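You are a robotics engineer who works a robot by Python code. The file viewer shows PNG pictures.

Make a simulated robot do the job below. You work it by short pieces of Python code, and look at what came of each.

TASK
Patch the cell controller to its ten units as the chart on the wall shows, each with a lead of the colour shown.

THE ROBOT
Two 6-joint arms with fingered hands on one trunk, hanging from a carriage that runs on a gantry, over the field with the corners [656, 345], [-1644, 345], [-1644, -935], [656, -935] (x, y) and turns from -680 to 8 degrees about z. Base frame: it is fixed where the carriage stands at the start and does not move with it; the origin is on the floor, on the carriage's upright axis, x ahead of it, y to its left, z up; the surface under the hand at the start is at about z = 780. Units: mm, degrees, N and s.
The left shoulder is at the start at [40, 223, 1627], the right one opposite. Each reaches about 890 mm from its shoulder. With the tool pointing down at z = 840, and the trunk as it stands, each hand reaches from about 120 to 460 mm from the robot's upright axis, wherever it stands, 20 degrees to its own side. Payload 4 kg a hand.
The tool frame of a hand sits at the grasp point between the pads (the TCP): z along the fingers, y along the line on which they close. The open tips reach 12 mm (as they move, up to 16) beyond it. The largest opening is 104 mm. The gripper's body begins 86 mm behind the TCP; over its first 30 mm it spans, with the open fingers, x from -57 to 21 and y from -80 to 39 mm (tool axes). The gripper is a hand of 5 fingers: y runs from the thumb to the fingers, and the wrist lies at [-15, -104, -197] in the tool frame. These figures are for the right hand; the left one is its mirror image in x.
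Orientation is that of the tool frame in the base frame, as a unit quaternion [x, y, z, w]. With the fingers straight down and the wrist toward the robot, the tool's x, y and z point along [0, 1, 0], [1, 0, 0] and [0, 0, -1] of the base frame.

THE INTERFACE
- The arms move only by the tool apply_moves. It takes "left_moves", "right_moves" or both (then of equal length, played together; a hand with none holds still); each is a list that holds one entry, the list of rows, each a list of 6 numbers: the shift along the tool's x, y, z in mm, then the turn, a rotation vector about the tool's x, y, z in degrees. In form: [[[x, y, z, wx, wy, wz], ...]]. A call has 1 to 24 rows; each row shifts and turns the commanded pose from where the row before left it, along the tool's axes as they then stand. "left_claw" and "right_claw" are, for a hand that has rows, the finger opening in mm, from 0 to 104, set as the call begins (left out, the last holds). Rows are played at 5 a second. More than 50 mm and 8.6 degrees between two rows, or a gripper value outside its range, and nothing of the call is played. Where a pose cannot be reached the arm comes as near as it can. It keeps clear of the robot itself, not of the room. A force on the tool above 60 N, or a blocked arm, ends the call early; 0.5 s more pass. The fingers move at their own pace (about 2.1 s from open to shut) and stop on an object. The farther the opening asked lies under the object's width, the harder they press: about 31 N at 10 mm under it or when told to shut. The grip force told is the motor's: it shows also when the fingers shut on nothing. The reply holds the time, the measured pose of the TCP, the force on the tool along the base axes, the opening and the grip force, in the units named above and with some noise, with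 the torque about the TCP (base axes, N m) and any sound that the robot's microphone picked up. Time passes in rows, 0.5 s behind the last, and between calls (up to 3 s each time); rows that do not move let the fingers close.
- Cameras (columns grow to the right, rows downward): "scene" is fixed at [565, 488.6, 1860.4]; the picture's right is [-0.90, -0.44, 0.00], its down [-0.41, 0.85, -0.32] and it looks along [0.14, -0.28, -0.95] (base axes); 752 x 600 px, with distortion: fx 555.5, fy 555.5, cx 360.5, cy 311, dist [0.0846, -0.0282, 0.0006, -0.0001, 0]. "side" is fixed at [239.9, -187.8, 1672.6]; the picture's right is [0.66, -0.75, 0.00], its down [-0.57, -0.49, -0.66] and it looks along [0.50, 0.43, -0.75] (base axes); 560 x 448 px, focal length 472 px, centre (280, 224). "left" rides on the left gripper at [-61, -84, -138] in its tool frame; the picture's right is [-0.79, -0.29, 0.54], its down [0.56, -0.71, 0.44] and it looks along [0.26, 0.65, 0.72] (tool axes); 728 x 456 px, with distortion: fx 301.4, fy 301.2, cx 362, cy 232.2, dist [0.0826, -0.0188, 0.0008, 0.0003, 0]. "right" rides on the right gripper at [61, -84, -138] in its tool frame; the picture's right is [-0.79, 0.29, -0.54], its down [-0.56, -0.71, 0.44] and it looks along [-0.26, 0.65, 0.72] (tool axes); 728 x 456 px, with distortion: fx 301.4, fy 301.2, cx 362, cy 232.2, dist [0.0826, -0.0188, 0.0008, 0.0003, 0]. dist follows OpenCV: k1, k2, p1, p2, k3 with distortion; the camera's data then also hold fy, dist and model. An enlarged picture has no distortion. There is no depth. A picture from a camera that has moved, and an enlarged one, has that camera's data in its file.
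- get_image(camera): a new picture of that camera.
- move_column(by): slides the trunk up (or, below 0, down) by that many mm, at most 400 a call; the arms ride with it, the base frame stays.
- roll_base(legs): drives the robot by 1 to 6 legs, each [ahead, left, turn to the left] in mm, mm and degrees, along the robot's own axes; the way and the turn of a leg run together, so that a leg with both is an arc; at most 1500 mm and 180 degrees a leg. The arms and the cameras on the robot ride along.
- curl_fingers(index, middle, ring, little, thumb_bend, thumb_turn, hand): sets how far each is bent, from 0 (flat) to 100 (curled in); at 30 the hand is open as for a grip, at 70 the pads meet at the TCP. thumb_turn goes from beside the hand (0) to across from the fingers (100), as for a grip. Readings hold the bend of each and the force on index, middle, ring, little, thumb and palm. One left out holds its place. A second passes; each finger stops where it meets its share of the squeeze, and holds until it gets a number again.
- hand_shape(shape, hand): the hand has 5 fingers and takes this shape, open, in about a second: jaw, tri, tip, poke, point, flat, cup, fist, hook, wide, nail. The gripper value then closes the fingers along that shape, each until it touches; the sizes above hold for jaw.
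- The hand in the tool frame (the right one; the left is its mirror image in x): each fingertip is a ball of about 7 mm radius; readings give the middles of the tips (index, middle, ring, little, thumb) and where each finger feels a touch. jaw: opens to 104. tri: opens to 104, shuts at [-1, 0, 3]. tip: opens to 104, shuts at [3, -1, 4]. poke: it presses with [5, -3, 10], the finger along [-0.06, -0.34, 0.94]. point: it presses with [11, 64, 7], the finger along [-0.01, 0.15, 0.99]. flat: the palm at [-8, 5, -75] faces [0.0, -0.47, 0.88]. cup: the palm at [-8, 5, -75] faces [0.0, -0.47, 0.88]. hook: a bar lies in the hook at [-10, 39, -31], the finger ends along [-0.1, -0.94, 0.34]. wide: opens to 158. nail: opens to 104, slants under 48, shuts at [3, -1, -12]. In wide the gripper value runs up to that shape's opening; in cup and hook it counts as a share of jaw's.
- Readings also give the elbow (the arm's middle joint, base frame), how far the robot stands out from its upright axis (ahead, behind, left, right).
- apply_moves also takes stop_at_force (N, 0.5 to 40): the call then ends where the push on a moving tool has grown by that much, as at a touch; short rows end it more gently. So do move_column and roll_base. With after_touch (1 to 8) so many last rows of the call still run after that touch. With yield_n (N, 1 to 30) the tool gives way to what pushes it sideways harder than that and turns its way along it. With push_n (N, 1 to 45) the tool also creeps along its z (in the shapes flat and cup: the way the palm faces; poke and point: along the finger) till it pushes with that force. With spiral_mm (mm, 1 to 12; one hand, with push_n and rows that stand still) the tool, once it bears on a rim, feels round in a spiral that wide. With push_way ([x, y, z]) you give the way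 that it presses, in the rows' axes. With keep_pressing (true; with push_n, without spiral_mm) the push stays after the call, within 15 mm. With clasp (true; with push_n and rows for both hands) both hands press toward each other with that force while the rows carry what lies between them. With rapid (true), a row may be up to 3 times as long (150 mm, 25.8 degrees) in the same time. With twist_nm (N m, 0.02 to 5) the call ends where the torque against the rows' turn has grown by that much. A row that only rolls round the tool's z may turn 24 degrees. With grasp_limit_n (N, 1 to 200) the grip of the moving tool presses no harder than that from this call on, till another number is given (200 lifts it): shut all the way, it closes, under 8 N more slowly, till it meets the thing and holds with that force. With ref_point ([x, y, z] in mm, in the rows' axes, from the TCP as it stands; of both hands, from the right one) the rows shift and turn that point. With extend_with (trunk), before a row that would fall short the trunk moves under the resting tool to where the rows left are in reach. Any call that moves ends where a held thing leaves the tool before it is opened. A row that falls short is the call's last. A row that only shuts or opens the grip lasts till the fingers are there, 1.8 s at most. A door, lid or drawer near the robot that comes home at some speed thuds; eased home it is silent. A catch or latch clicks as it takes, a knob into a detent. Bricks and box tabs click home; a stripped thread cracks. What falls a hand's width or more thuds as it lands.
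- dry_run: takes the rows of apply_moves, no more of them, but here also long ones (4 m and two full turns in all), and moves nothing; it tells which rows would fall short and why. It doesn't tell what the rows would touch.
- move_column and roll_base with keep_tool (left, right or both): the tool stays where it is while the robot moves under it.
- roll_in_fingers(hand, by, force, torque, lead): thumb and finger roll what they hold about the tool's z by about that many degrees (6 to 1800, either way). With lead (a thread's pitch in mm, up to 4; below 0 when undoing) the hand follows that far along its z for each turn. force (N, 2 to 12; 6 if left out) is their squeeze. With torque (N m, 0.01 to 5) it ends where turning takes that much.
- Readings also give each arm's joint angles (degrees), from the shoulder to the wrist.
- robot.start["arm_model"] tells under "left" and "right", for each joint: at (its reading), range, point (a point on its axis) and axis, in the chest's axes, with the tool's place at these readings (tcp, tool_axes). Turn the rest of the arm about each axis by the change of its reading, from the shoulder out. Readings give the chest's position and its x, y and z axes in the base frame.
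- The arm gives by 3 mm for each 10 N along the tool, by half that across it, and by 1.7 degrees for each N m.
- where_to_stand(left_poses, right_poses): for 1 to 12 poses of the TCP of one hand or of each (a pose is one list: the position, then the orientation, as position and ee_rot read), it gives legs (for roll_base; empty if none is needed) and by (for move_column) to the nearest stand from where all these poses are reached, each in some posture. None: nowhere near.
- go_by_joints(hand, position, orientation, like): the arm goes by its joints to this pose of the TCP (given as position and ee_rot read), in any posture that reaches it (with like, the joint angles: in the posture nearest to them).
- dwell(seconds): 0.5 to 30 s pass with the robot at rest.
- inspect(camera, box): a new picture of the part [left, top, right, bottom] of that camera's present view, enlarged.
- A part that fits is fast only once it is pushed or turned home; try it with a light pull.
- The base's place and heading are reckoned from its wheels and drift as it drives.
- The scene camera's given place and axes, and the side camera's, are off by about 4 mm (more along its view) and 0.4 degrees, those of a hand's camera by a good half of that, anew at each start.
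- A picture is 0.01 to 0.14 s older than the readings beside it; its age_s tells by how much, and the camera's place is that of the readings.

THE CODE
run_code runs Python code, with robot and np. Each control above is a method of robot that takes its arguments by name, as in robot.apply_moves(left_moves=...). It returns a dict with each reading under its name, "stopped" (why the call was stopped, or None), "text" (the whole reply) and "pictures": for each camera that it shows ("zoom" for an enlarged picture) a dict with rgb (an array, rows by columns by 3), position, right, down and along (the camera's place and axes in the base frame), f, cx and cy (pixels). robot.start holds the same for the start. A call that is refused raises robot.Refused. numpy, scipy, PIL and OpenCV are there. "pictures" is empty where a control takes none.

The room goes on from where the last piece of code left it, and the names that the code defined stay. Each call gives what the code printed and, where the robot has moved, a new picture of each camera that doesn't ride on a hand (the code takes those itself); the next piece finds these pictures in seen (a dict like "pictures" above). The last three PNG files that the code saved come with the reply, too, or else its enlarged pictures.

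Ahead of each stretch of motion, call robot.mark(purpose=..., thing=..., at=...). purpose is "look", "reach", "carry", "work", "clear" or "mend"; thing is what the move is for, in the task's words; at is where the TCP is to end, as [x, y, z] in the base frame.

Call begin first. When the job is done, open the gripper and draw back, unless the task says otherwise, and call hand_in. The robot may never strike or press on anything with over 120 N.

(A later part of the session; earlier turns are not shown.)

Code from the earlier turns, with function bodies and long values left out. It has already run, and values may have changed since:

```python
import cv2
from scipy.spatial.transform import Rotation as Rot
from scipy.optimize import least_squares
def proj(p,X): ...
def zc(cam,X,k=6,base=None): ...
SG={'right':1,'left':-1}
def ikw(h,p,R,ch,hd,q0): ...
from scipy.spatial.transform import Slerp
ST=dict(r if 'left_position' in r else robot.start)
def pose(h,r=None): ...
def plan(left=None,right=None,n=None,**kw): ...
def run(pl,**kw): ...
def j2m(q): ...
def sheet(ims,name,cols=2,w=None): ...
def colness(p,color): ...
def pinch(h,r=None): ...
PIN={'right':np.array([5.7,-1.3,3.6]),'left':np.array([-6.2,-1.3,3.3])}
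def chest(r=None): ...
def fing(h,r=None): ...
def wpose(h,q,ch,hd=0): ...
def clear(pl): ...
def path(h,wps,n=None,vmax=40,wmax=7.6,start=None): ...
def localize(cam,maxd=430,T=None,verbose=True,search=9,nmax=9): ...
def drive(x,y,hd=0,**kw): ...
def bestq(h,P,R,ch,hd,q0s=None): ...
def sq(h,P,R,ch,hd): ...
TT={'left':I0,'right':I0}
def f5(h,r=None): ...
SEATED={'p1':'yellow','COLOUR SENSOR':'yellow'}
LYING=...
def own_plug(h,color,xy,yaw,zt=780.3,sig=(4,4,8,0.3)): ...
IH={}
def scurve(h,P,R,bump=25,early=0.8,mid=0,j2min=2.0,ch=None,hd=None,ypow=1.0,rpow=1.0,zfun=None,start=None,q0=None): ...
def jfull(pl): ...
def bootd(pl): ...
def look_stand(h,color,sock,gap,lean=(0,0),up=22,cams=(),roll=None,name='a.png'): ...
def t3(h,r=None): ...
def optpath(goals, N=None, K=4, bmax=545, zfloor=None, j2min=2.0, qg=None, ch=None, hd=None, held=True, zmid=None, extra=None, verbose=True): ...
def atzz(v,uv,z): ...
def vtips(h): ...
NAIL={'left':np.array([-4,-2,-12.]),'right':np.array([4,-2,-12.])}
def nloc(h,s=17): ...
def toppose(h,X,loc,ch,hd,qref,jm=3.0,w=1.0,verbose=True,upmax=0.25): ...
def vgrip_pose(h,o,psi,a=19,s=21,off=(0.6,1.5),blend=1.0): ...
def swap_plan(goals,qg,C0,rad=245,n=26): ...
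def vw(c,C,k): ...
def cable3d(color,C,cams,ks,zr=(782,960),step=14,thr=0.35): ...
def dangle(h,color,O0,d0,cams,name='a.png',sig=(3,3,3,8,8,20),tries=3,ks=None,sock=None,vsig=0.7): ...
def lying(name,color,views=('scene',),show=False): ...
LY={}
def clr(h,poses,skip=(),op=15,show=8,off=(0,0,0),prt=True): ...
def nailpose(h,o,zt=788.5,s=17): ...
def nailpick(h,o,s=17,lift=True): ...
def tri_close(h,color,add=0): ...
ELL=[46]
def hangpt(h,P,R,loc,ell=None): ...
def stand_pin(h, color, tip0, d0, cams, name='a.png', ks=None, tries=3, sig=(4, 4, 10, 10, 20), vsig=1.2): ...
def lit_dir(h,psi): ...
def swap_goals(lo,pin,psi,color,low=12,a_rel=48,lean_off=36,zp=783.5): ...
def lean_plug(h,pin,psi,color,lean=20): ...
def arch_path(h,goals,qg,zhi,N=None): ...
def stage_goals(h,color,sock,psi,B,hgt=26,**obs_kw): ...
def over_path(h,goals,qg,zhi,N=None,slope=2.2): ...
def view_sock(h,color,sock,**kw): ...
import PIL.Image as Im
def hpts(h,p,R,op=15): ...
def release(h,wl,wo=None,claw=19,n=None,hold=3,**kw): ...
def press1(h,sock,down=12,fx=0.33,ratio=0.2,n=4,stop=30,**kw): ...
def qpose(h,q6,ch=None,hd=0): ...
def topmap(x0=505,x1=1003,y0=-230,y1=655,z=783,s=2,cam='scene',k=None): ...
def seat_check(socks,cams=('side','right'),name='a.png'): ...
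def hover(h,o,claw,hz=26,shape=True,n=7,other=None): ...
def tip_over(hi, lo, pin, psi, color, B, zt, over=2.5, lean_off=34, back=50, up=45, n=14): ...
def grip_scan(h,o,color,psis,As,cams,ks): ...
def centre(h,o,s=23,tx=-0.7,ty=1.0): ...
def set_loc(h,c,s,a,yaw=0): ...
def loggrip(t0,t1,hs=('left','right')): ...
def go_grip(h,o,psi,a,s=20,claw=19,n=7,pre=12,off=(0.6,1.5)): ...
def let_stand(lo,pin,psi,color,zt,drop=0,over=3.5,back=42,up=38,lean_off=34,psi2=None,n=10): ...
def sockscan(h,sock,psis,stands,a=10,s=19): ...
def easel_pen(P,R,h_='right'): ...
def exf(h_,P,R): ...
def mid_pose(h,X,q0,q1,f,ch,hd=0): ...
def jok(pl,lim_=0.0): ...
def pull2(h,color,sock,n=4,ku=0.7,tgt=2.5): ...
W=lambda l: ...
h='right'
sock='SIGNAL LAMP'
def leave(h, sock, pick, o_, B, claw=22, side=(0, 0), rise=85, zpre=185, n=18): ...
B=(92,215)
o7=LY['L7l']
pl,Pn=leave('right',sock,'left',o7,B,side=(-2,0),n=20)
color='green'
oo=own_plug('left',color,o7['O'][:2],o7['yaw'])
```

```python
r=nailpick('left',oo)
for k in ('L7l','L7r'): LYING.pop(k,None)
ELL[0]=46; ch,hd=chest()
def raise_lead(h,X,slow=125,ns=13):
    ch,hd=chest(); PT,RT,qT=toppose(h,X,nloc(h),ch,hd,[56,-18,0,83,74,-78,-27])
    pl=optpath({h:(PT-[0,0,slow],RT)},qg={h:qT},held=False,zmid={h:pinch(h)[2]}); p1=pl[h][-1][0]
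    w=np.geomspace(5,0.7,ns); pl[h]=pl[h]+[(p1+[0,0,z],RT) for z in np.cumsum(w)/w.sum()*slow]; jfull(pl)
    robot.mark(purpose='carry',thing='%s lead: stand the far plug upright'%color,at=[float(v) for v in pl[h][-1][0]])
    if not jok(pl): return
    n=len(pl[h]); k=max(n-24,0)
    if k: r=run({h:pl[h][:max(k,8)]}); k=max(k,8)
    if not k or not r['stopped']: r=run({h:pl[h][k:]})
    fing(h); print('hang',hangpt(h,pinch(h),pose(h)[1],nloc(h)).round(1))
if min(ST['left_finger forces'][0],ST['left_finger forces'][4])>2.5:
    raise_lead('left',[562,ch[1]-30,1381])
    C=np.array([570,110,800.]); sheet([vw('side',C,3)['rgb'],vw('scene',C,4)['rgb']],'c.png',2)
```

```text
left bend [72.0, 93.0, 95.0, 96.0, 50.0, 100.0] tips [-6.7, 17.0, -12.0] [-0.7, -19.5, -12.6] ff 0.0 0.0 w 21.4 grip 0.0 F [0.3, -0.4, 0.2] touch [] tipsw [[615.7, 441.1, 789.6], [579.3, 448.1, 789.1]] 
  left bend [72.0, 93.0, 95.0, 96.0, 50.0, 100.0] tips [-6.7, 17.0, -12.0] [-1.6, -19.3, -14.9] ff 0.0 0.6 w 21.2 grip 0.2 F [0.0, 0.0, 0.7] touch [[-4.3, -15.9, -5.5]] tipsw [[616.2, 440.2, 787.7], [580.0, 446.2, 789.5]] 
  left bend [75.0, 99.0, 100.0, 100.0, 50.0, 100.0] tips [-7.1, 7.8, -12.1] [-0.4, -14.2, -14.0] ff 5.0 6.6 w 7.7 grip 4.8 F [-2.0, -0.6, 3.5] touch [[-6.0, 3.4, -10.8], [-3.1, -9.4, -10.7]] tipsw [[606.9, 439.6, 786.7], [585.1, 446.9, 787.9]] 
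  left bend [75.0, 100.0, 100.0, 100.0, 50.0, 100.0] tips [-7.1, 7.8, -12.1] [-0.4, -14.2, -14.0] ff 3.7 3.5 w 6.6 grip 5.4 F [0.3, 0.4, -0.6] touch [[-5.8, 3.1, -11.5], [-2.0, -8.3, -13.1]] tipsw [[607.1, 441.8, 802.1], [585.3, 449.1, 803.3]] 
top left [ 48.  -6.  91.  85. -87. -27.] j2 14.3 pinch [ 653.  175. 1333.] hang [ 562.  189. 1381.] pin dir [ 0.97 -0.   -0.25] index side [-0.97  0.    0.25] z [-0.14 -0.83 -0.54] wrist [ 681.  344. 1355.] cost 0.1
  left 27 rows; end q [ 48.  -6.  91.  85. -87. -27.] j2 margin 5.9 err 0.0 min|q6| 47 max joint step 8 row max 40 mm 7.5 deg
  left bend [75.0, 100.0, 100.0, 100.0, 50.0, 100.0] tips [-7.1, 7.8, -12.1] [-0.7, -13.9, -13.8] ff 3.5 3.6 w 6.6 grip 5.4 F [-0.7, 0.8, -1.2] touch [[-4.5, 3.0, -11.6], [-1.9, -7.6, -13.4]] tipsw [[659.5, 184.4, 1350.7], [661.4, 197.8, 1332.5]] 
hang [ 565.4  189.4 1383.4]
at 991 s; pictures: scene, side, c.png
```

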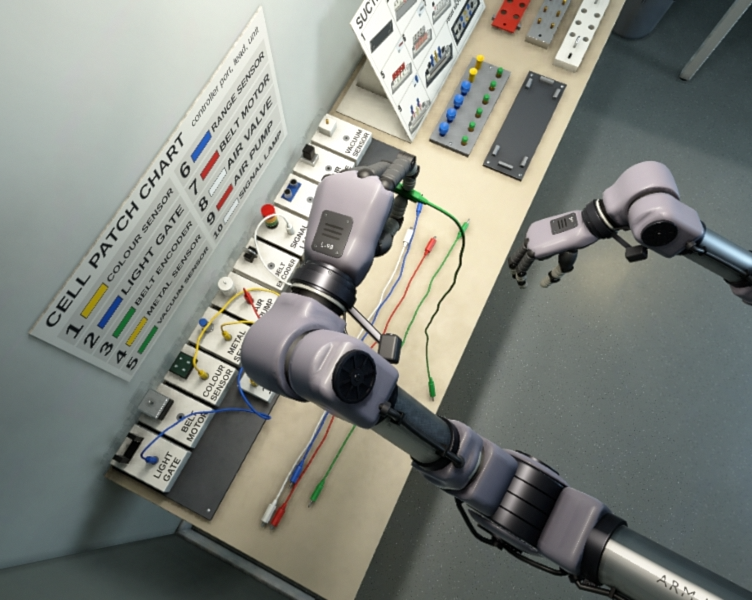

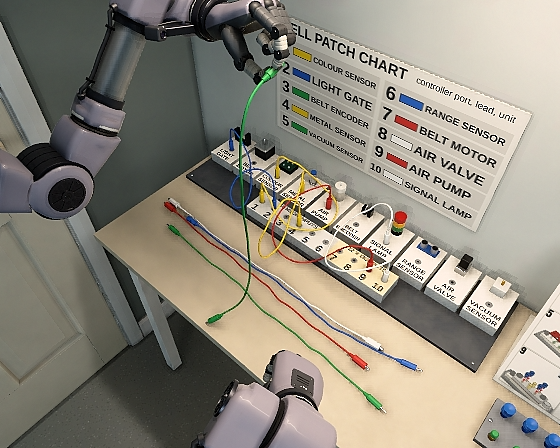

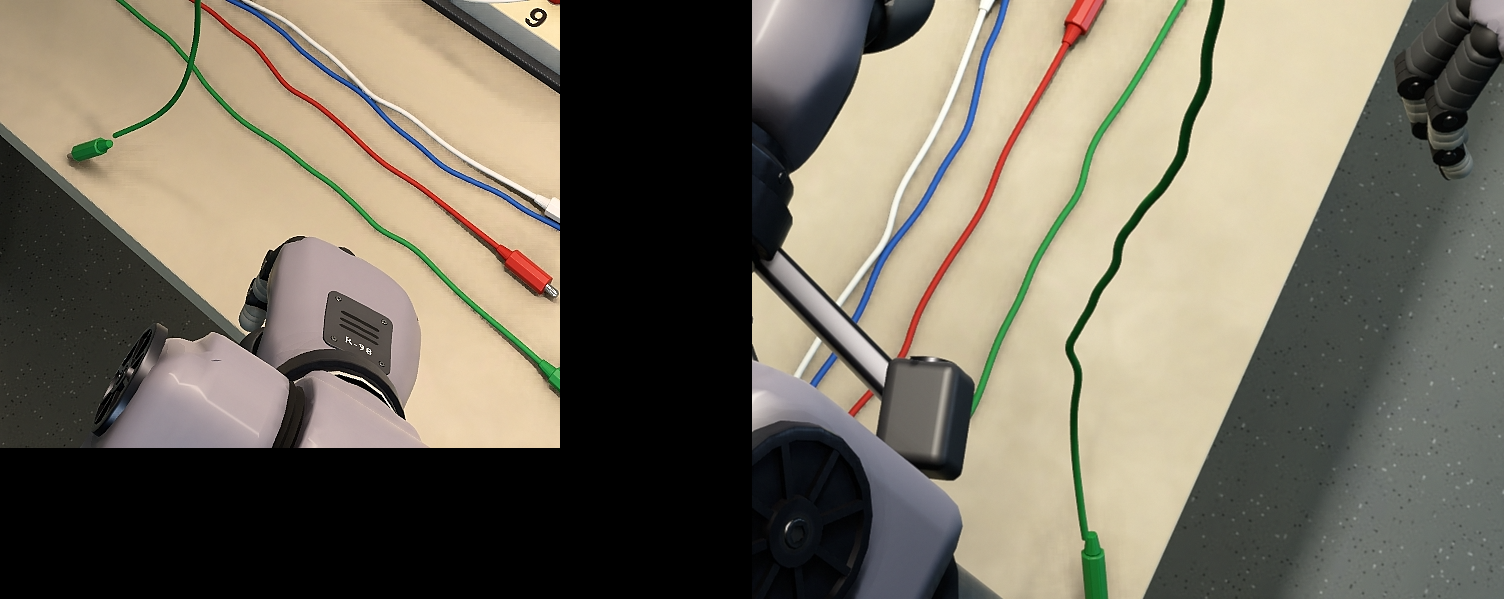

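```python
C=np.array([530,250,795.]); v1=vw('side',C,6); v2=vw('scene',C,6)
def blob(v,color,C,r=3.6):
    m=(colness(v,color)>0.5).astype(np.uint8); r_=max(1,int(v['f']*r/np.linalg.norm(C-v['position']))); m=cv2.morphologyEx(m,cv2.MORPH_OPEN,cv2.getStructuringElement(cv2.MORPH_ELLIPSE,(2*r_+1,2*r_+1)))
    nl,lab,st,cen=cv2.connectedComponentsWithStats(m); c0=proj(v,C); j=1+np.argmin([np.linalg.norm(cen[j]-c0) for j in range(1,nl)]); return cen[j]
def tri2(vs,uvs):
    f=lambda X:np.concatenate([proj(v,X)-u for v,u in zip(vs,uvs)]); o=least_squares(f,atzz(vs[0],uvs[0],800)); return o.x,np.abs(o.fun).max()
X,res=tri2([v1,v2],[blob(v1,color,C),blob(v2,color,C)]); print(X,res)
H=hangpt('left',pinch('left'),pose('left')[1],nloc('left')); dd=(X-H)[:2]; dd/=np.linalg.norm(dd); sn_=np.clip((X[2]-780.3)/30,0.15,0.98); d0=np.r_[dd*np.sqrt(1-sn_**2),-sn_]
o=stand_pin(None,color,(X+d0*30)[:2],d0,('side','scene'),sig=(4,4,12,12,20),tries=4)
b=o['O']-o['A'][:,0]*40; print('boot',b,'to hang',np.linalg.norm(H-b))
```

```text
[527.59 244.43 802.29] 0.04925308001713802
green pin at [517.5 264.6 780.4] dir [-0.35  0.65 -0.68] tilt 47 sd [0.4 0.3 0.5 0.6] [(42, 55), (52, 78)] shift [ 0.1  0.6 -0.3]
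boot [536.24 229.59 816.92] to hang 568.6050776184485
at 994 s; pictures: a.png
```

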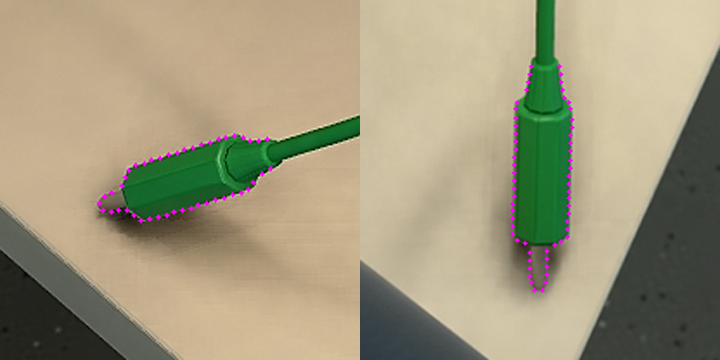

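```python
ch,hd=chest(); H1=np.array([ch[0]+493,ch[1]-124,1400.])
PT,RT,qT=toppose('left',H1,nloc('left'),ch,hd,[56,-18,0,83,74,-78,-27])
def top_path(hi,H1,RT,loc,N=16,zfast=2.5):
    P0_,R0=pinch(hi),pose(hi)[1]; H0=hangpt(hi,P0_,R0,loc); sl=Slerp([0,1],Rot.from_matrix(np.array([R0,RT]))); out=[]
    for t in np.linspace(0,1,N+1)[1:]:
        s_=1-(1-t)**1.6; R=sl(s_).as_matrix(); X=H0+(H1-H0)*np.array([s_,s_,min(1,zfast*t)]); P=X-hangpt(hi,np.zeros(3),R,loc); out.append((P-R@PIN[hi],R))
    return out
pin=H1[:2]+[-20,36]; oo=lean_plug('right',pin,118,color); P,R,u=vgrip_pose('right',oo,118,a=8,s=21,off=(0.6,1.5)); Pp=P-u*62-oo['A'][:,0]*52
pl={'left':top_path('left',H1,RT,nloc('left'),N=18)}; pl['right']=path('right',scurve('right',Pp,R,bump=8,ypow=1.5),n=18); jfull(pl); clr('right',pl['right'],op=20,show=15); print(len(pl['right']))
robot.mark(purpose='reach',thing='far plug of the green lead',at=[float(v) for v in P])
if jok(pl): r=run(pl); fing('left')
def find_stand(h,color,C,cams,sig=(4,4,12,12,20)):
    C=np.array(C,float); vs=[vw(c,C,3 if c not in SG else 1.6) for c in cams]; X,res=tri2(vs,[blob(v,color,C) for v in vs]); print('blob',X.round(1),'res %.1f'%res); return X
TT['right']=localize('right',T=TT['right']) or TT['right']
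X=find_stand('right',color,np.r_[pin,808],('right','side'))
o=stand_pin('right',color,X[:2]-lit_dir('right',118)[:2]*9,oo['A'][:,0],('right','side'),sig=(5,5,15,15,20),tries=6)
sheet(o['ov']+[vw('side',X,4)['rgb']],'c.png',3)
```

```text
top left [ 52. -18.  79.  79. -79. -35.] j2 3.0 pinch [ 677.   80. 1353.] hang [ 586.   95. 1400.] pin dir [ 0.97 -0.01 -0.25] index side [-0.97  0.01  0.25] z [-0.12 -0.89 -0.44] wrist [ 701.  251. 1356.] cost 0.0
  left 18 rows; end q [ 52. -18.  79.  79. -79. -35.] j2 margin 3.0 err 0.0 min|q6| 79 max joint step 1 row max 9 mm 0.5 deg
  right 18 rows; end q [ 14.   5.  78.  46. -70. -25.] j2 margin 16.5 err 0.0 min|q6| 70 max joint step 4 row max 11 mm 0.7 deg
   right clear: >15
18
  left bend [75.0, 100.0, 100.0, 100.0, 50.0, 100.0] tips [-7.1, 7.8, -12.1] [-0.4, -13.3, -13.1] ff 4.1 4.1 w 6.5 grip 5.2 F [0.1, -0.2, -1.0] touch [[-4.6, 3.0, -11.9], [-1.9, -7.9, -13.2]] tipsw [[678.3, 87.9, 1365.9], [680.4, 98.5, 1346.5]] 
right 10 marks, residual med 0.11 max 0.22 panel-odom at pinch [ 0.49  0.53 -1.71] rot [ 0.22 -0.01  0.16]
blob [555.  184.9 807.8] res 0.6
green pin at [549.5 200.5 780.2] dir [-0.19  0.48 -0.86] tilt 31 sd [0.1 0.5 0.3 0.3] [(54, 60), (37, 44)] shift [-0.1  0.6  0.3]
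   in tool: at tips level [101.9   9.9] s 114.3 a -3 yaw 2
at 1003 s; pictures: scene, side, a.png, c.png
```

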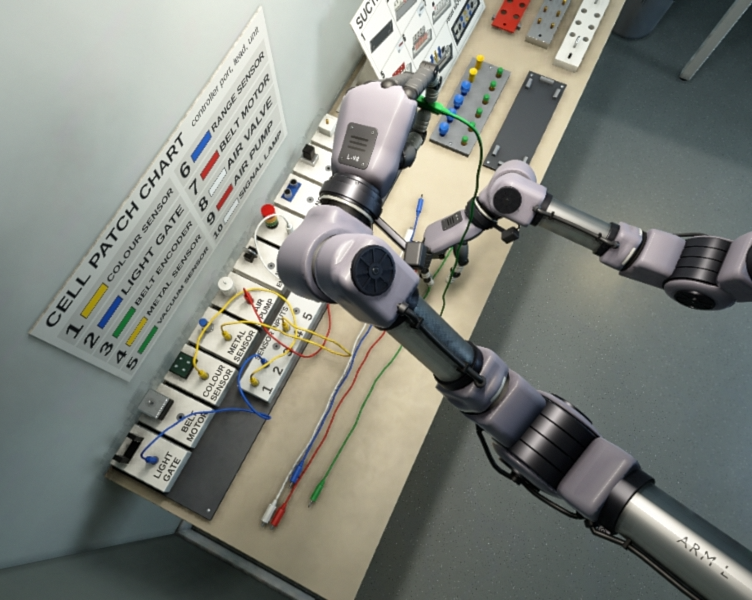

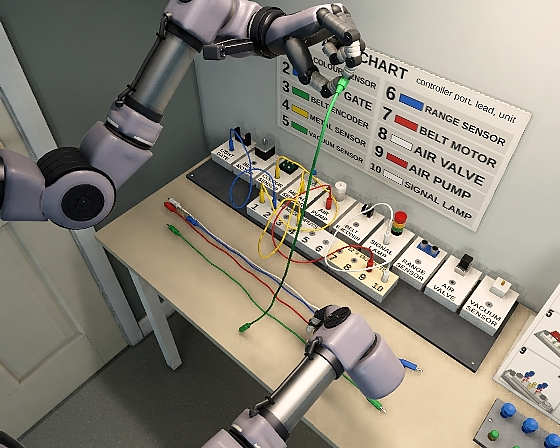

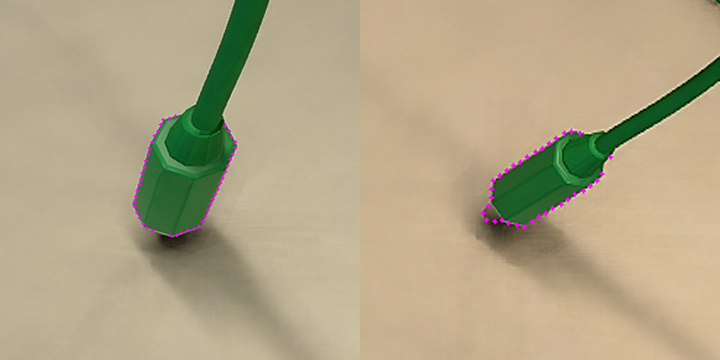

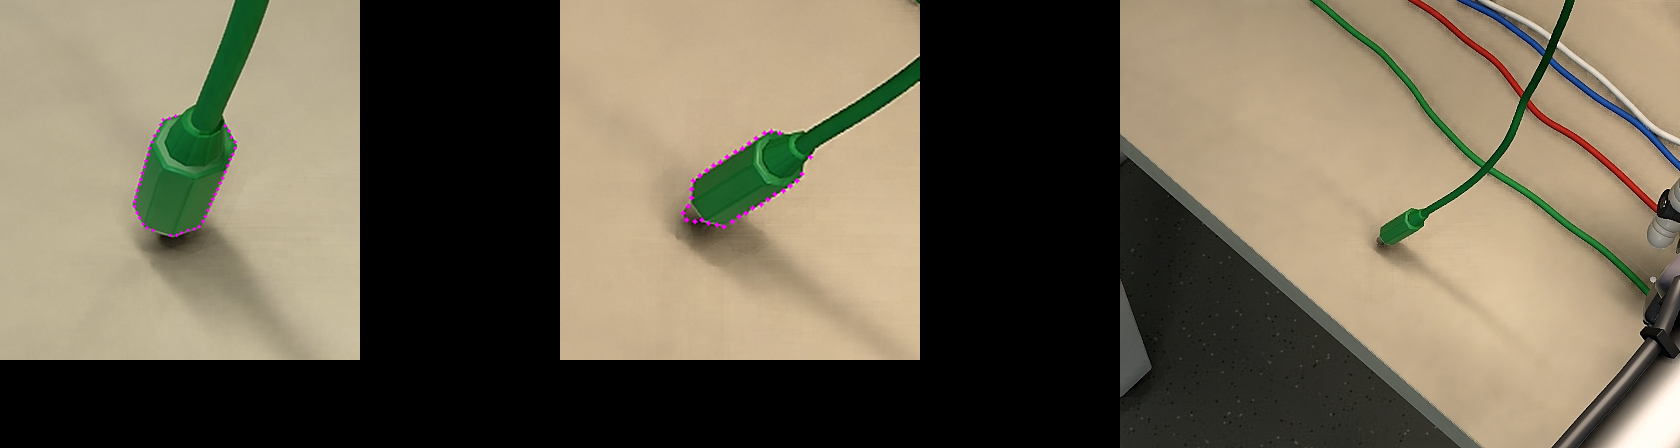

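```python
grip_scan('right',o,color,(110,120,130),(6,9,12),('side','right','scene'),(3,2,3)); sheet(o['ov'],'c.png',3)
```

```text
cable [[560, 174, 826], [566, 159, 848], [570, 150, 865], [573, 141, 884], [570, 124, 901], [566, 109, 913], [561, 94, 924], [552, 66, 944], [544, 40, 963], [540, 28, 971], [528, -11, 1075]]
110  | a6 wrist 2 palm(7,5) j2 e0 table/mDIP 28 | a9 wrist 3 palm(11,5) j4 e0 table/lPIP 27 | a12 wrist 7 palm(16,4) j5 e0 table/lPIP 23
120  | a6 wrist -2 palm(7,5) j4 e0 table/ttip 29 | a9 wrist 2 palm(11,4) j6 e0 table/lPIP 28 | a12 wrist 8 palm(16,4) j7 e0 table/lPIP 25
130  | a6 wrist -1 palm(7,4) j6 e0 table/ttip 27 | a9 wrist 5 palm(11,4) j8 e0 table/ttip 27 | a12 tIP 11 palm(16,4) j9 e0 table/lPIP 27
at 1006 s; pictures: c.png
```

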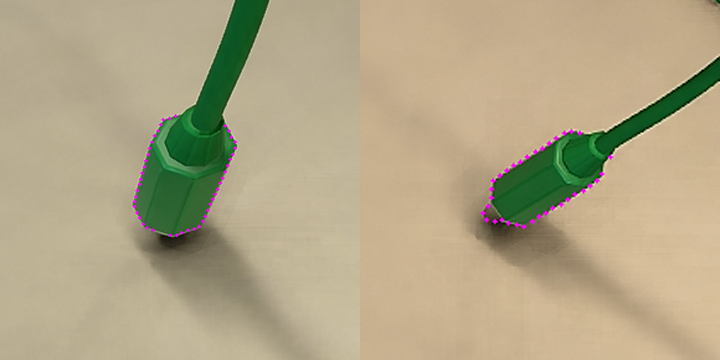

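```python
ch,hd=chest(); r=drive(ch[0]-14,ch[1]+72,keep_tool='right'); print(chest(),r['stopped'],hangpt('left',pinch('left'),pose('left')[1],nloc('left')))
pin=o['tip'][:2].copy(); oo=lean_plug('right',pin,118,color,lean=24); P,R,u=vgrip_pose('right',oo,118,a=8,s=21,off=(0.6,1.5)); Pp=P-u*36-oo['A'][:,0]*32
H0=hangpt('left',pinch('left'),pose('left')[1],nloc('left')); H1=np.r_[H0[:2],1406.5]
pl=plan(left=[(pinch('left')+H1-H0,pose('left')[1])],right=[(Pp,R)],n=8); jfull(pl)
if jok(pl): r=run(pl,right_claw=20)
TT['right']=localize('right',T=TT['right']) or TT['right']
o=stand_pin('right',color,pin,oo['A'][:,0],('right','side'),sig=(5,5,15,15,20),tries=5)
def grip_scan(h,o,color,psis,As,cams,ks):
    B_=o['O']-o['A'][:,0]*40; Y,_=cable3d(color,B_+[0,0,45],cams,ks,zr=(B_[2]-2,B_[2]+140),step=16,thr=0.6); Y=Y[np.argsort(Y[:,2])][:,:3]; pts=[B_]; d=-o['A'][:,0]
    for y in Y:
        v=y-pts[-1]; L_=np.linalg.norm(v)
        if 9<L_<50 and v@d/L_>0.9 and v[2]/L_>d[2]-0.12: pts.append(y); d=0.5*d+0.5*v/L_; d/=np.linalg.norm(d)
    cab=np.array(pts); cab=np.r_[cab,[cab[-1]+(d*0.5+[0,0,0.5])*120]]; print('cable',cab.round(0).astype(int).tolist()); ch,hd=chest()
    for psi in psis:
        s=''
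        for a in As:
            P,R,u=vgrip_pose(h,o,psi,a=a,s=21,off=(0.6,1.5)); cl=np.array([R.T@(c-(P-R@PIN[h])) for c in cab]); zc_=np.interp(82,-cl[:,2],cl[:,0]*SG[h]); yc=np.interp(82,-cl[:,2],cl[:,1])
            q,e,m=bestq(h,P,R,ch,hd); c=clr(h,[(P-R@PIN[h],R)],op=18,prt=False); s+=' | a%d palm(%.0f,%.0f) j%.0f e%.0f %s %.0f'%(a,zc_,yc,j2m(q),e,c[1]+'/'+c[2],c[0])
        print(psi,s)
grip_scan('right',o,color,(105,115,125),(6,9,12),('side','right'),(4,2)); sheet(o['ov']+[vw('side',X,4)['rgb']],'c.png',3)
```

```text
(array([  78.7,  291.6, 1393.8]), 0.09167316899321426) None [ 569.39  167.66 1398.44]
  left 8 rows; end q [ 52. -18.  80.  78. -80. -34.] j2 margin 2.8 err 0.0 min|q6| 80 max joint step 0 row max 1 mm 0.0 deg
  right 8 rows; end q [ 13.   4.  77.  49. -69. -26.] j2 margin 15.5 err 0.0 min|q6| 69 max joint step 1 row max 14 mm 0.5 deg
right 12 marks, residual med 0.12 max 0.27 panel-odom at pinch [ 0.09  1.54 -0.93] rot [ 0.25 -0.12 -0.05]
green pin at [550.6 197.8 780.2] dir [-0.18  0.39 -0.9 ] tilt 26 sd [0.2 0.3 0.5 0.2] [(55, 80), (39, 45)] shift [-0.1  0.2  0.1]
   in tool: at tips level [28.7 -0.1] s 54.7 a 6 yaw -1
cable [[560, 177, 829], [562, 173, 838], [565, 167, 851], [568, 161, 865], [571, 155, 881], [576, 149, 909], [580, 149, 918], [598, 141, 1035]]
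105  | a6 palm(11,5) j8 e0 table/mDIP 28 | a9 palm(16,5) j9 e0 table/mDIP 27 | a12 palm(21,5) j11 e0 table/mDIP 27
115  | a6 palm(11,6) j10 e0 table/ttip 29 | a9 palm(16,6) j12 e0 table/mDIP 29 | a12 palm(20,6) j13 e0 table/mDIP 29
125  | a6 palm(10,6) j12 e0 table/ttip 28 | a9 palm(15,7) j13 e0 table/ttip 28 | a12 palm(20,7) j14 e0 table/ttip 29
at 1015 s; pictures: scene, side, a.png, c.png
```

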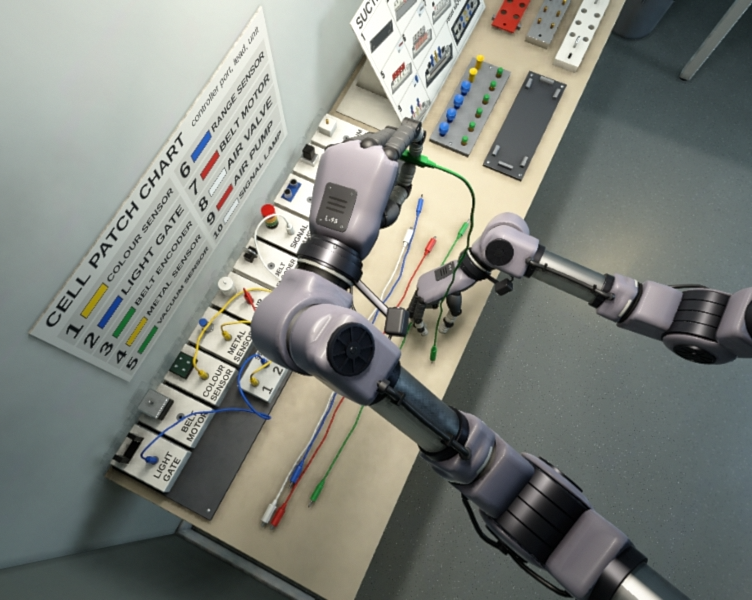

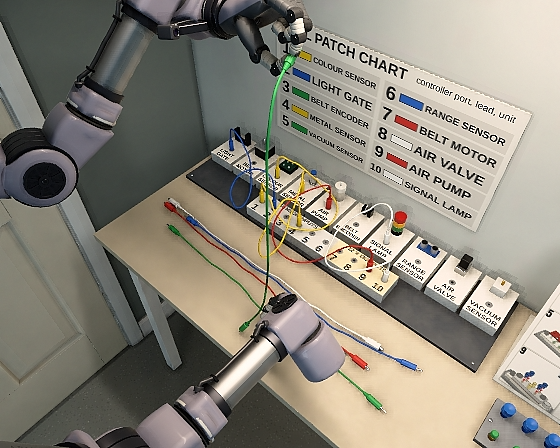

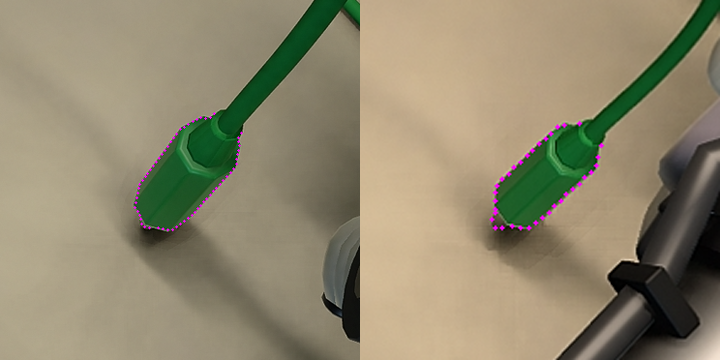

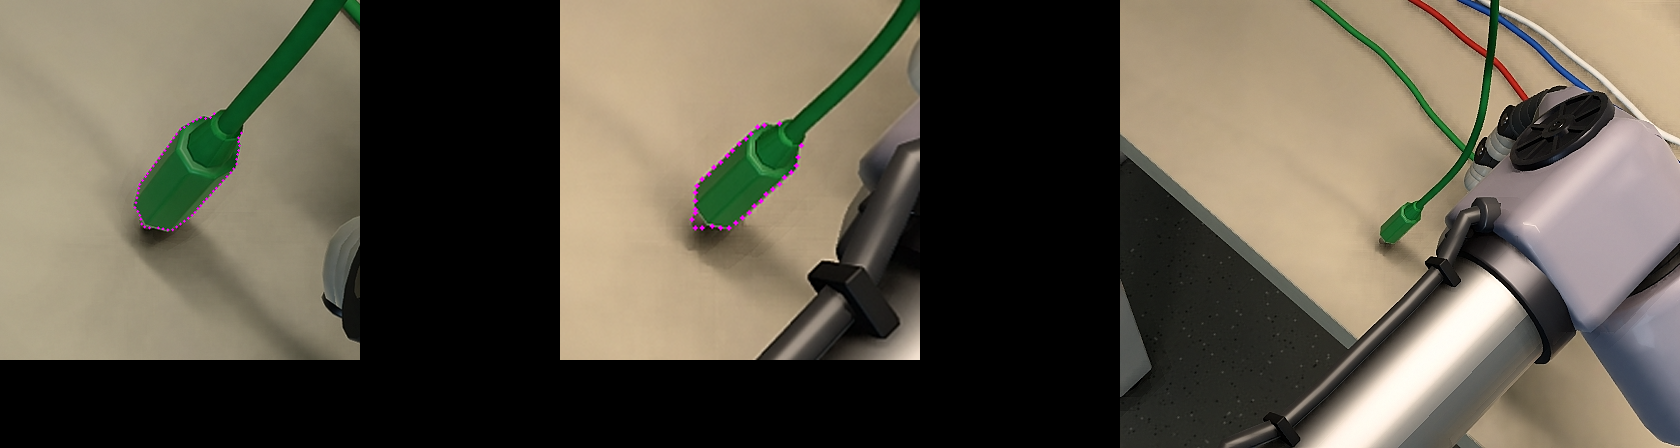

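```python
h='right'; go_grip(h,o,115,13,s=21,claw=19,n=6,off=(1.2,1.5))
TT[h]=localize(h,T=TT[h]) or TT[h]
o=stand_pin(h,color,o['tip'][:2],o['A'][:,0],('right','side','scene'),sig=(2,2,6,6,20))
```

```text
right 6 rows; end q [ 10.   2.  75.  52. -66. -25.] j2 margin 13.2 err 0.0 min|q6| 66 max joint step 2 row max 11 mm 2.1 deg
   right clear: >12
  right t 1016.0 w 18.7 ff [0.0, 0.1, 0.1, 0.0, 0.1, 0.0] F [-0.2, -0.5, 0.8] grip pt [557.6 181.  814. ] []
right 14 marks, residual med 0.04 max 0.18 panel-odom at pinch [-0.31  1.55  0.39] rot [ 0.11 -0.05 -0.02]
green pin at [550.9 197.7 780.3] dir [-0.18  0.4  -0.9 ] tilt 26 sd [0.3 0.2 0.5 0.2] [(52, 97), (17, 43), (40, 60)] shift [ 0.   0.  -0.   1.  -0.8]
   in tool: at tips level [-2.3  0.1] s 23.8 a 12 yaw -2
at 1016 s; pictures: scene, side, a.png
```

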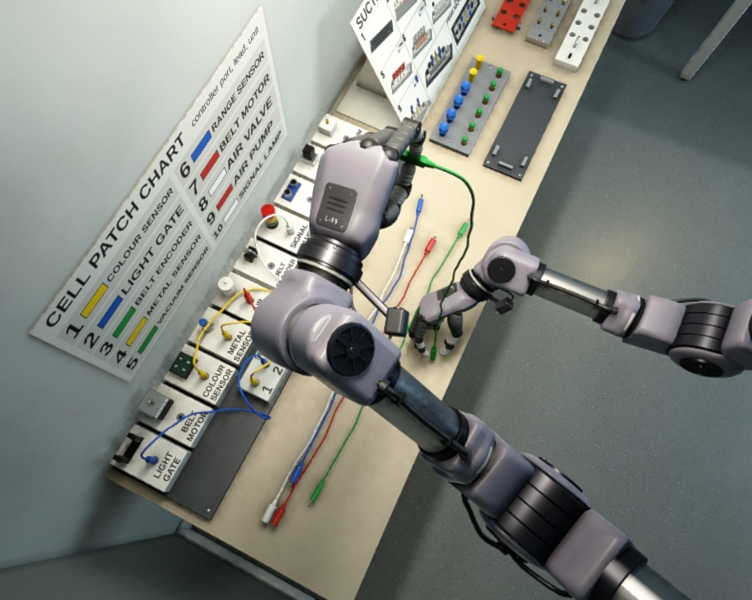

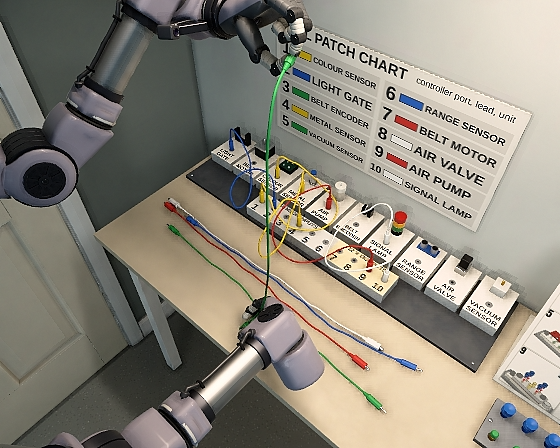

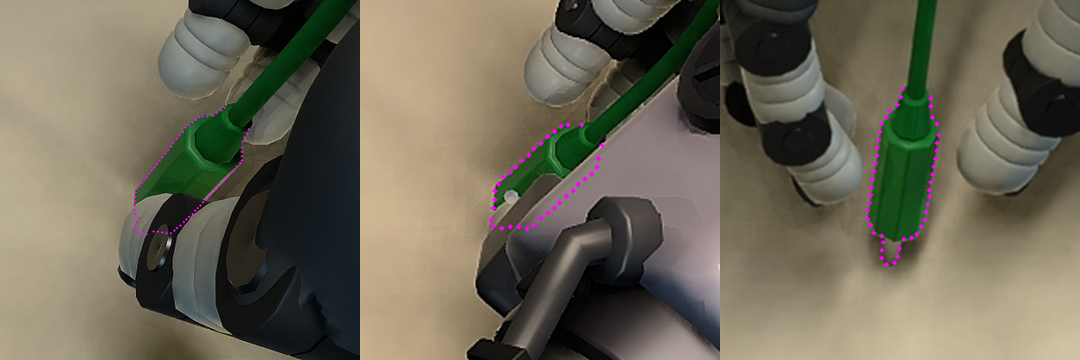

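```python
def take(h,o,cams,s=21.5,tx=-0.9,ty=1.0,tol=(1.3,2.2),name='a.png'):
    centre(h,o,s=s,tx=tx,ty=ty); o=stand_pin(h,color,o['tip'][:2],o['A'][:,0],cams,sig=(2,2,6,6,20),name=name)
    if abs(o['c'][0]-tx*SG[h])<tol[0] and abs(o['c'][1]-ty)<tol[1] and abs(o['s']-s)<3:
        tri_close(h,color); o=stand_pin(h,color,o['tip'][:2],o['A'][:,0],cams,sig=(2,2,6,6,20),name=name); o['closed']=True
    return o
o=take(h,o,('right','scene'))
```

```text
shift in tool [-1.9 -1.   2.3]
green pin at [550.8 199.6 780.7] dir [-0.2   0.42 -0.89] tilt 28 sd [0.3 0.2 0.4 0.2] [(59, 102), (39, 63)] shift [ 0.4  1.6 -1.3]
   in tool: at tips level [-1.1  2.4] s 21.6 a 11 yaw -2
  right t 1020.2 w 5.5 ff [1.6, 5.8, 0.0, 0.1, 6.5, 0.0] F [0.4, 0.1, -0.6] grip pt [555.9 181.2 811.1] []
   tips [[5.7, 10.3, 4.3], [-10.0, 6.9, 3.9], [0.4, -10.8, 3.0]] touch [[3.1, 5.0, 2.9], [-5.8, 3.6, 6.6], [-0.3, -3.8, 4.2]] tq [0.03, 0.04, -0.01]
green pin at [550.  198.5 780.8] dir [-0.26  0.37 -0.89] tilt 27 sd [0.3 0.3 0.4 0.3] [(21, 109), (28, 58)] shift [ 0.5  1.7 -1.7]
   in tool: at tips level [-1.   3.8] s 21.4 a 12 yaw -7
at 1020 s; pictures: scene, side, a.png
```

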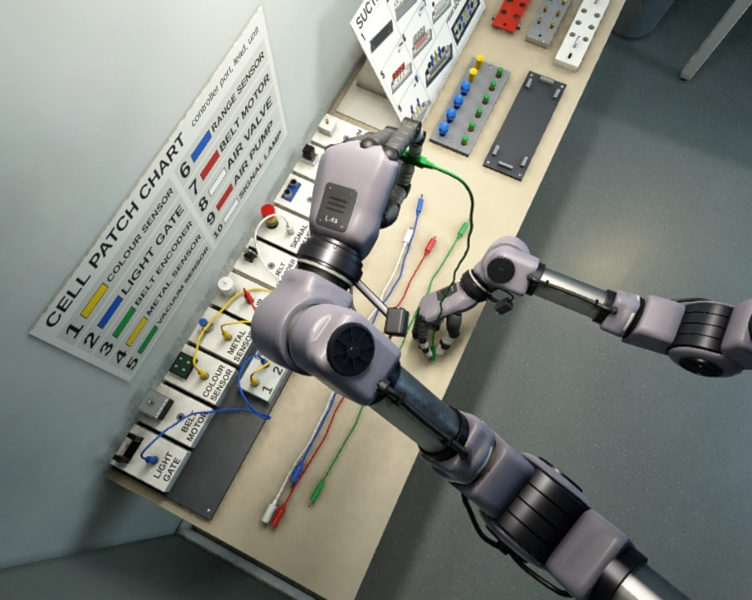

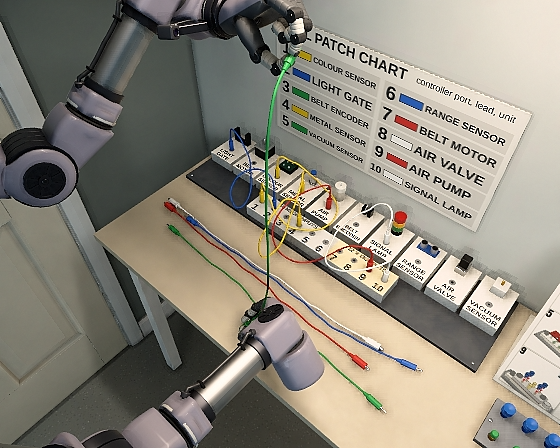

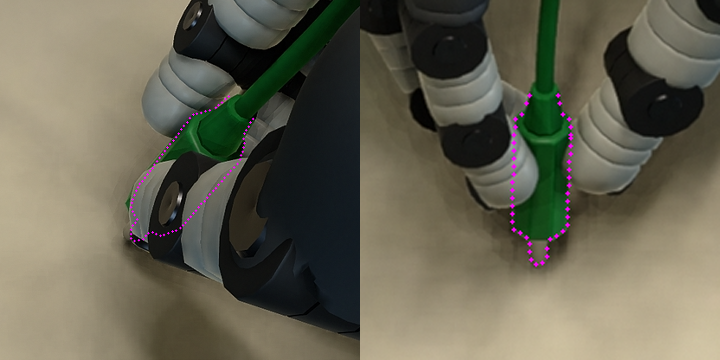

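```python
set_loc('right',(-1.0,1.0),21.5,12); IH['left']=dict(loc=nloc('left'),T=TT['left']); HOLD={'right'}
ch,hd=chest(); pin2=np.array([ch[0]+478,ch[1]+52])
G,QG=swap_goals('left',pin2,130,color,a_rel=44,low=24,zp=789,lean_off=32)
C0=np.array([ch[0]+490,ch[1]-25,1095]); pl=swap_plan(G,QG,C0,rad=245); jfull(pl); clear(pl); mx=bootd(pl); c=clr('left',pl['left'],op=11); clr('right',pl['right'],op=11)
robot.mark(purpose='carry',thing='green lead: stand the other plug upright',at=[float(v) for v in pl['left'][-1][0]])
if jok(pl) and mx<553:
    r=run({k:v[:8] for k,v in pl.items()}); fing('left'); f5('right'); t3('right')
```

```text
left [ 21  -5  55  54 -72 -38] e0 j7
top right [  40.  -16.   79.  119.  -90. -141.] j2 3.0 pinch [ 599.  422. 1366.] hang [ 577.  368. 1370.] pin dir [0.3  0.73 0.61] index side [-0.29  0.51 -0.81] z [0.22 0.86 0.47] wrist [ 636.  275. 1284.] cost 0.0
  left 31 rows; end q [ 21.  -5.  55.  54. -72. -38.] j2 margin 3.7 err 0.0 min|q6| 72 max joint step 8 row max 31 mm 5.8 deg
  right 31 rows; end q [  40.  -16.   79.  119.  -90. -141.] j2 margin 3.0 err 0.0 min|q6| 66 max joint step 8 row max 34 mm 7.5 deg
  left lowest 786 lowest over panel 9999 max x 736 y 152..702
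  right lowest 816 lowest over panel 9999 max x 699 y -153..430
  hands apart 285; pinch distance max 581
  boot to boot [543, 531, 521, 512, 504, 496, 490, 484, 479, 475, 471, 468, 466, 465, 464, 463, 464, 465, 467, 470, 474, 479, 485, 492, 500, 507, 516, 524, 533, 541, 545]
   left clear: table/lPIP 6 @30
   right clear: >8
  left bend [75.0, 100.0, 100.0, 100.0, 50.0, 100.0] tips [-7.0, 8.1, -12.2] [-1.6, -12.3, -12.3] ff 4.2 4.4 w 6.0 grip 4.9 F [-0.2, -0.4, -1.0] touch [[-4.9, 3.1, -11.6], [-3.3, -7.9, -12.3]] tipsw [[620.1, 373.4, 1346.1], [623.2, 389.1, 1332.3]] 
  right t 1022.4 w 5.3 ff [1.6, 6.1, 0.0, 0.1, 7.0, 0.0] F [-0.4, -0.4, -0.4] grip pt [560.7  30.8 974.3] []
   tips [[5.7, 10.3, 4.3], [-10.2, 8.1, 3.6], [0.4, -10.8, 3.0]] touch [[2.5, 5.9, 2.9], [-6.5, 3.6, 6.4], [-0.1, -3.7, 3.9]] tq [0.0, 0.08, -0.03]
at 1022 s; pictures: scene, side
```

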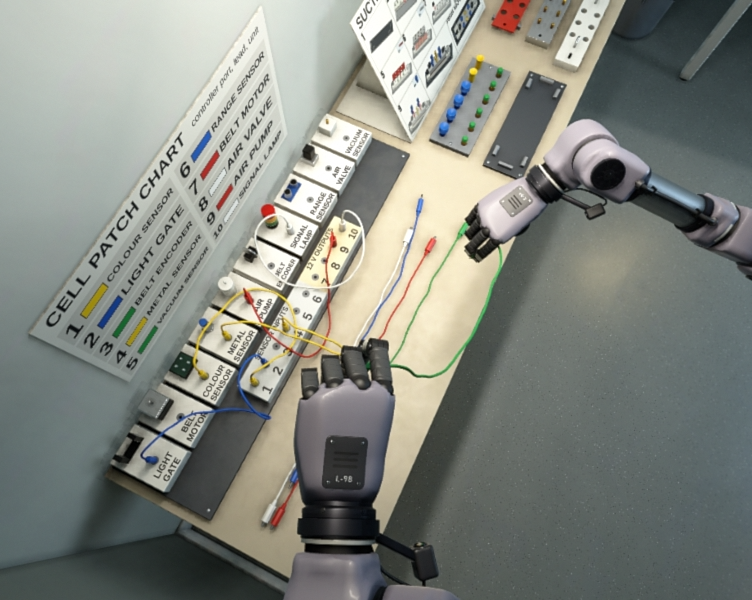

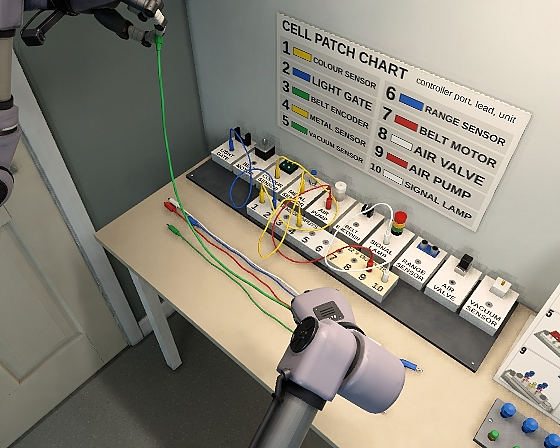

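```python
def arm_ext(pl):
    ch,hd=chest(); out={}
    for h_,ps in pl.items():
        q=np.array(ST[h_+'_joint angles']); E=[]
        for p,R in ps: q=ikw(h_,p,R,ch,hd,q)[0]; E.append(wpose(h_,q,ch,hd)[2])
        E=np.array(E); out[h_]=E; print('  ',h_,'arm y %.0f..%.0f x max %.0f'%(E[...,1].min(),E[...,1].max(),E[...,0].max()))
    return out
rest={k:v[8:] for k,v in pl.items()}; E=arm_ext(rest)
if E['left'][...,1].max()<715:
    r=run(rest); fing('left'); f5('right'); t3('right')
    TT['left']=localize('left',T=TT['left']) or TT['left']
    p,R=pose('left'); Xn=TT['left'][0]@(p+R@NAIL['left'])+TT['left'][1]; lit=lit_dir('left',130)
    d0=lit*np.sin(np.radians(38))-np.array([0,0,np.cos(np.radians(38))]); o=dangle('left',color,Xn+d0*19,d0,('left','scene'),sig=(3,3,3,12,12,20),ks={'left':4},tries=4); print(o['tip'])
    print(hangpt('right',pinch('right'),pose('right')[1],IH['right']['loc']))
    sheet(o['ov']+[vw('scene',Xn+[0,0,30],5)['rgb'],zc('right',pose('right')[0],2.5)['rgb']],'c.png',2)
```

```text
left arm y 444..688 x max 556
   right arm y -182..275 x max 657
  left bend [75.0, 100.0, 100.0, 100.0, 50.0, 100.0] tips [-6.1, 6.3, -12.5] [-0.3, -11.6, -13.5] ff 3.8 3.7 w 4.5 grip 4.5 F [0.0, 1.0, -0.4] touch [[-3.3, 2.8, -10.0], [-0.8, -6.6, -12.8]] tipsw [[547.5, 318.1, 811.9], [536.7, 333.1, 808.1]] 
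  right t 1028.3 w 5.3 ff [2.1, 5.8, 0.0, 0.0, 6.6, 0.1] F [0.5, -0.1, -0.3] grip pt [ 600.7  416.5 1370. ] []
   tips [[5.7, 10.3, 4.3], [-9.9, 6.6, 4.0], [0.5, -9.4, 2.3]] touch [[2.8, 6.2, 2.8], [-6.4, 3.7, 5.2], [-1.1, -4.5, 3.8]] tq [-0.01, -0.01, 0.01]
left 8 marks, residual med 0.09 max 0.32 panel-odom at pinch [ 0.58 -0.08  2.87] rot [ 0.29  0.08 -0.08]
green front [549.3 327.6 799.3] dir [ 0.53  0.21 -0.82] tilt 34.6 sd [0.2 0.5 0.7 0.2 0.7] [(61, 163), (29, 61)] shift [0.2 0.5] 
   in tool: at tips level [48.8 11.6] s -41.2 a 74 yaw 15
[556.66 330.56 787.8 ]
[ 577.55  366.73 1367.48]
at 1029 s; pictures: scene, side, a.png, c.png
```

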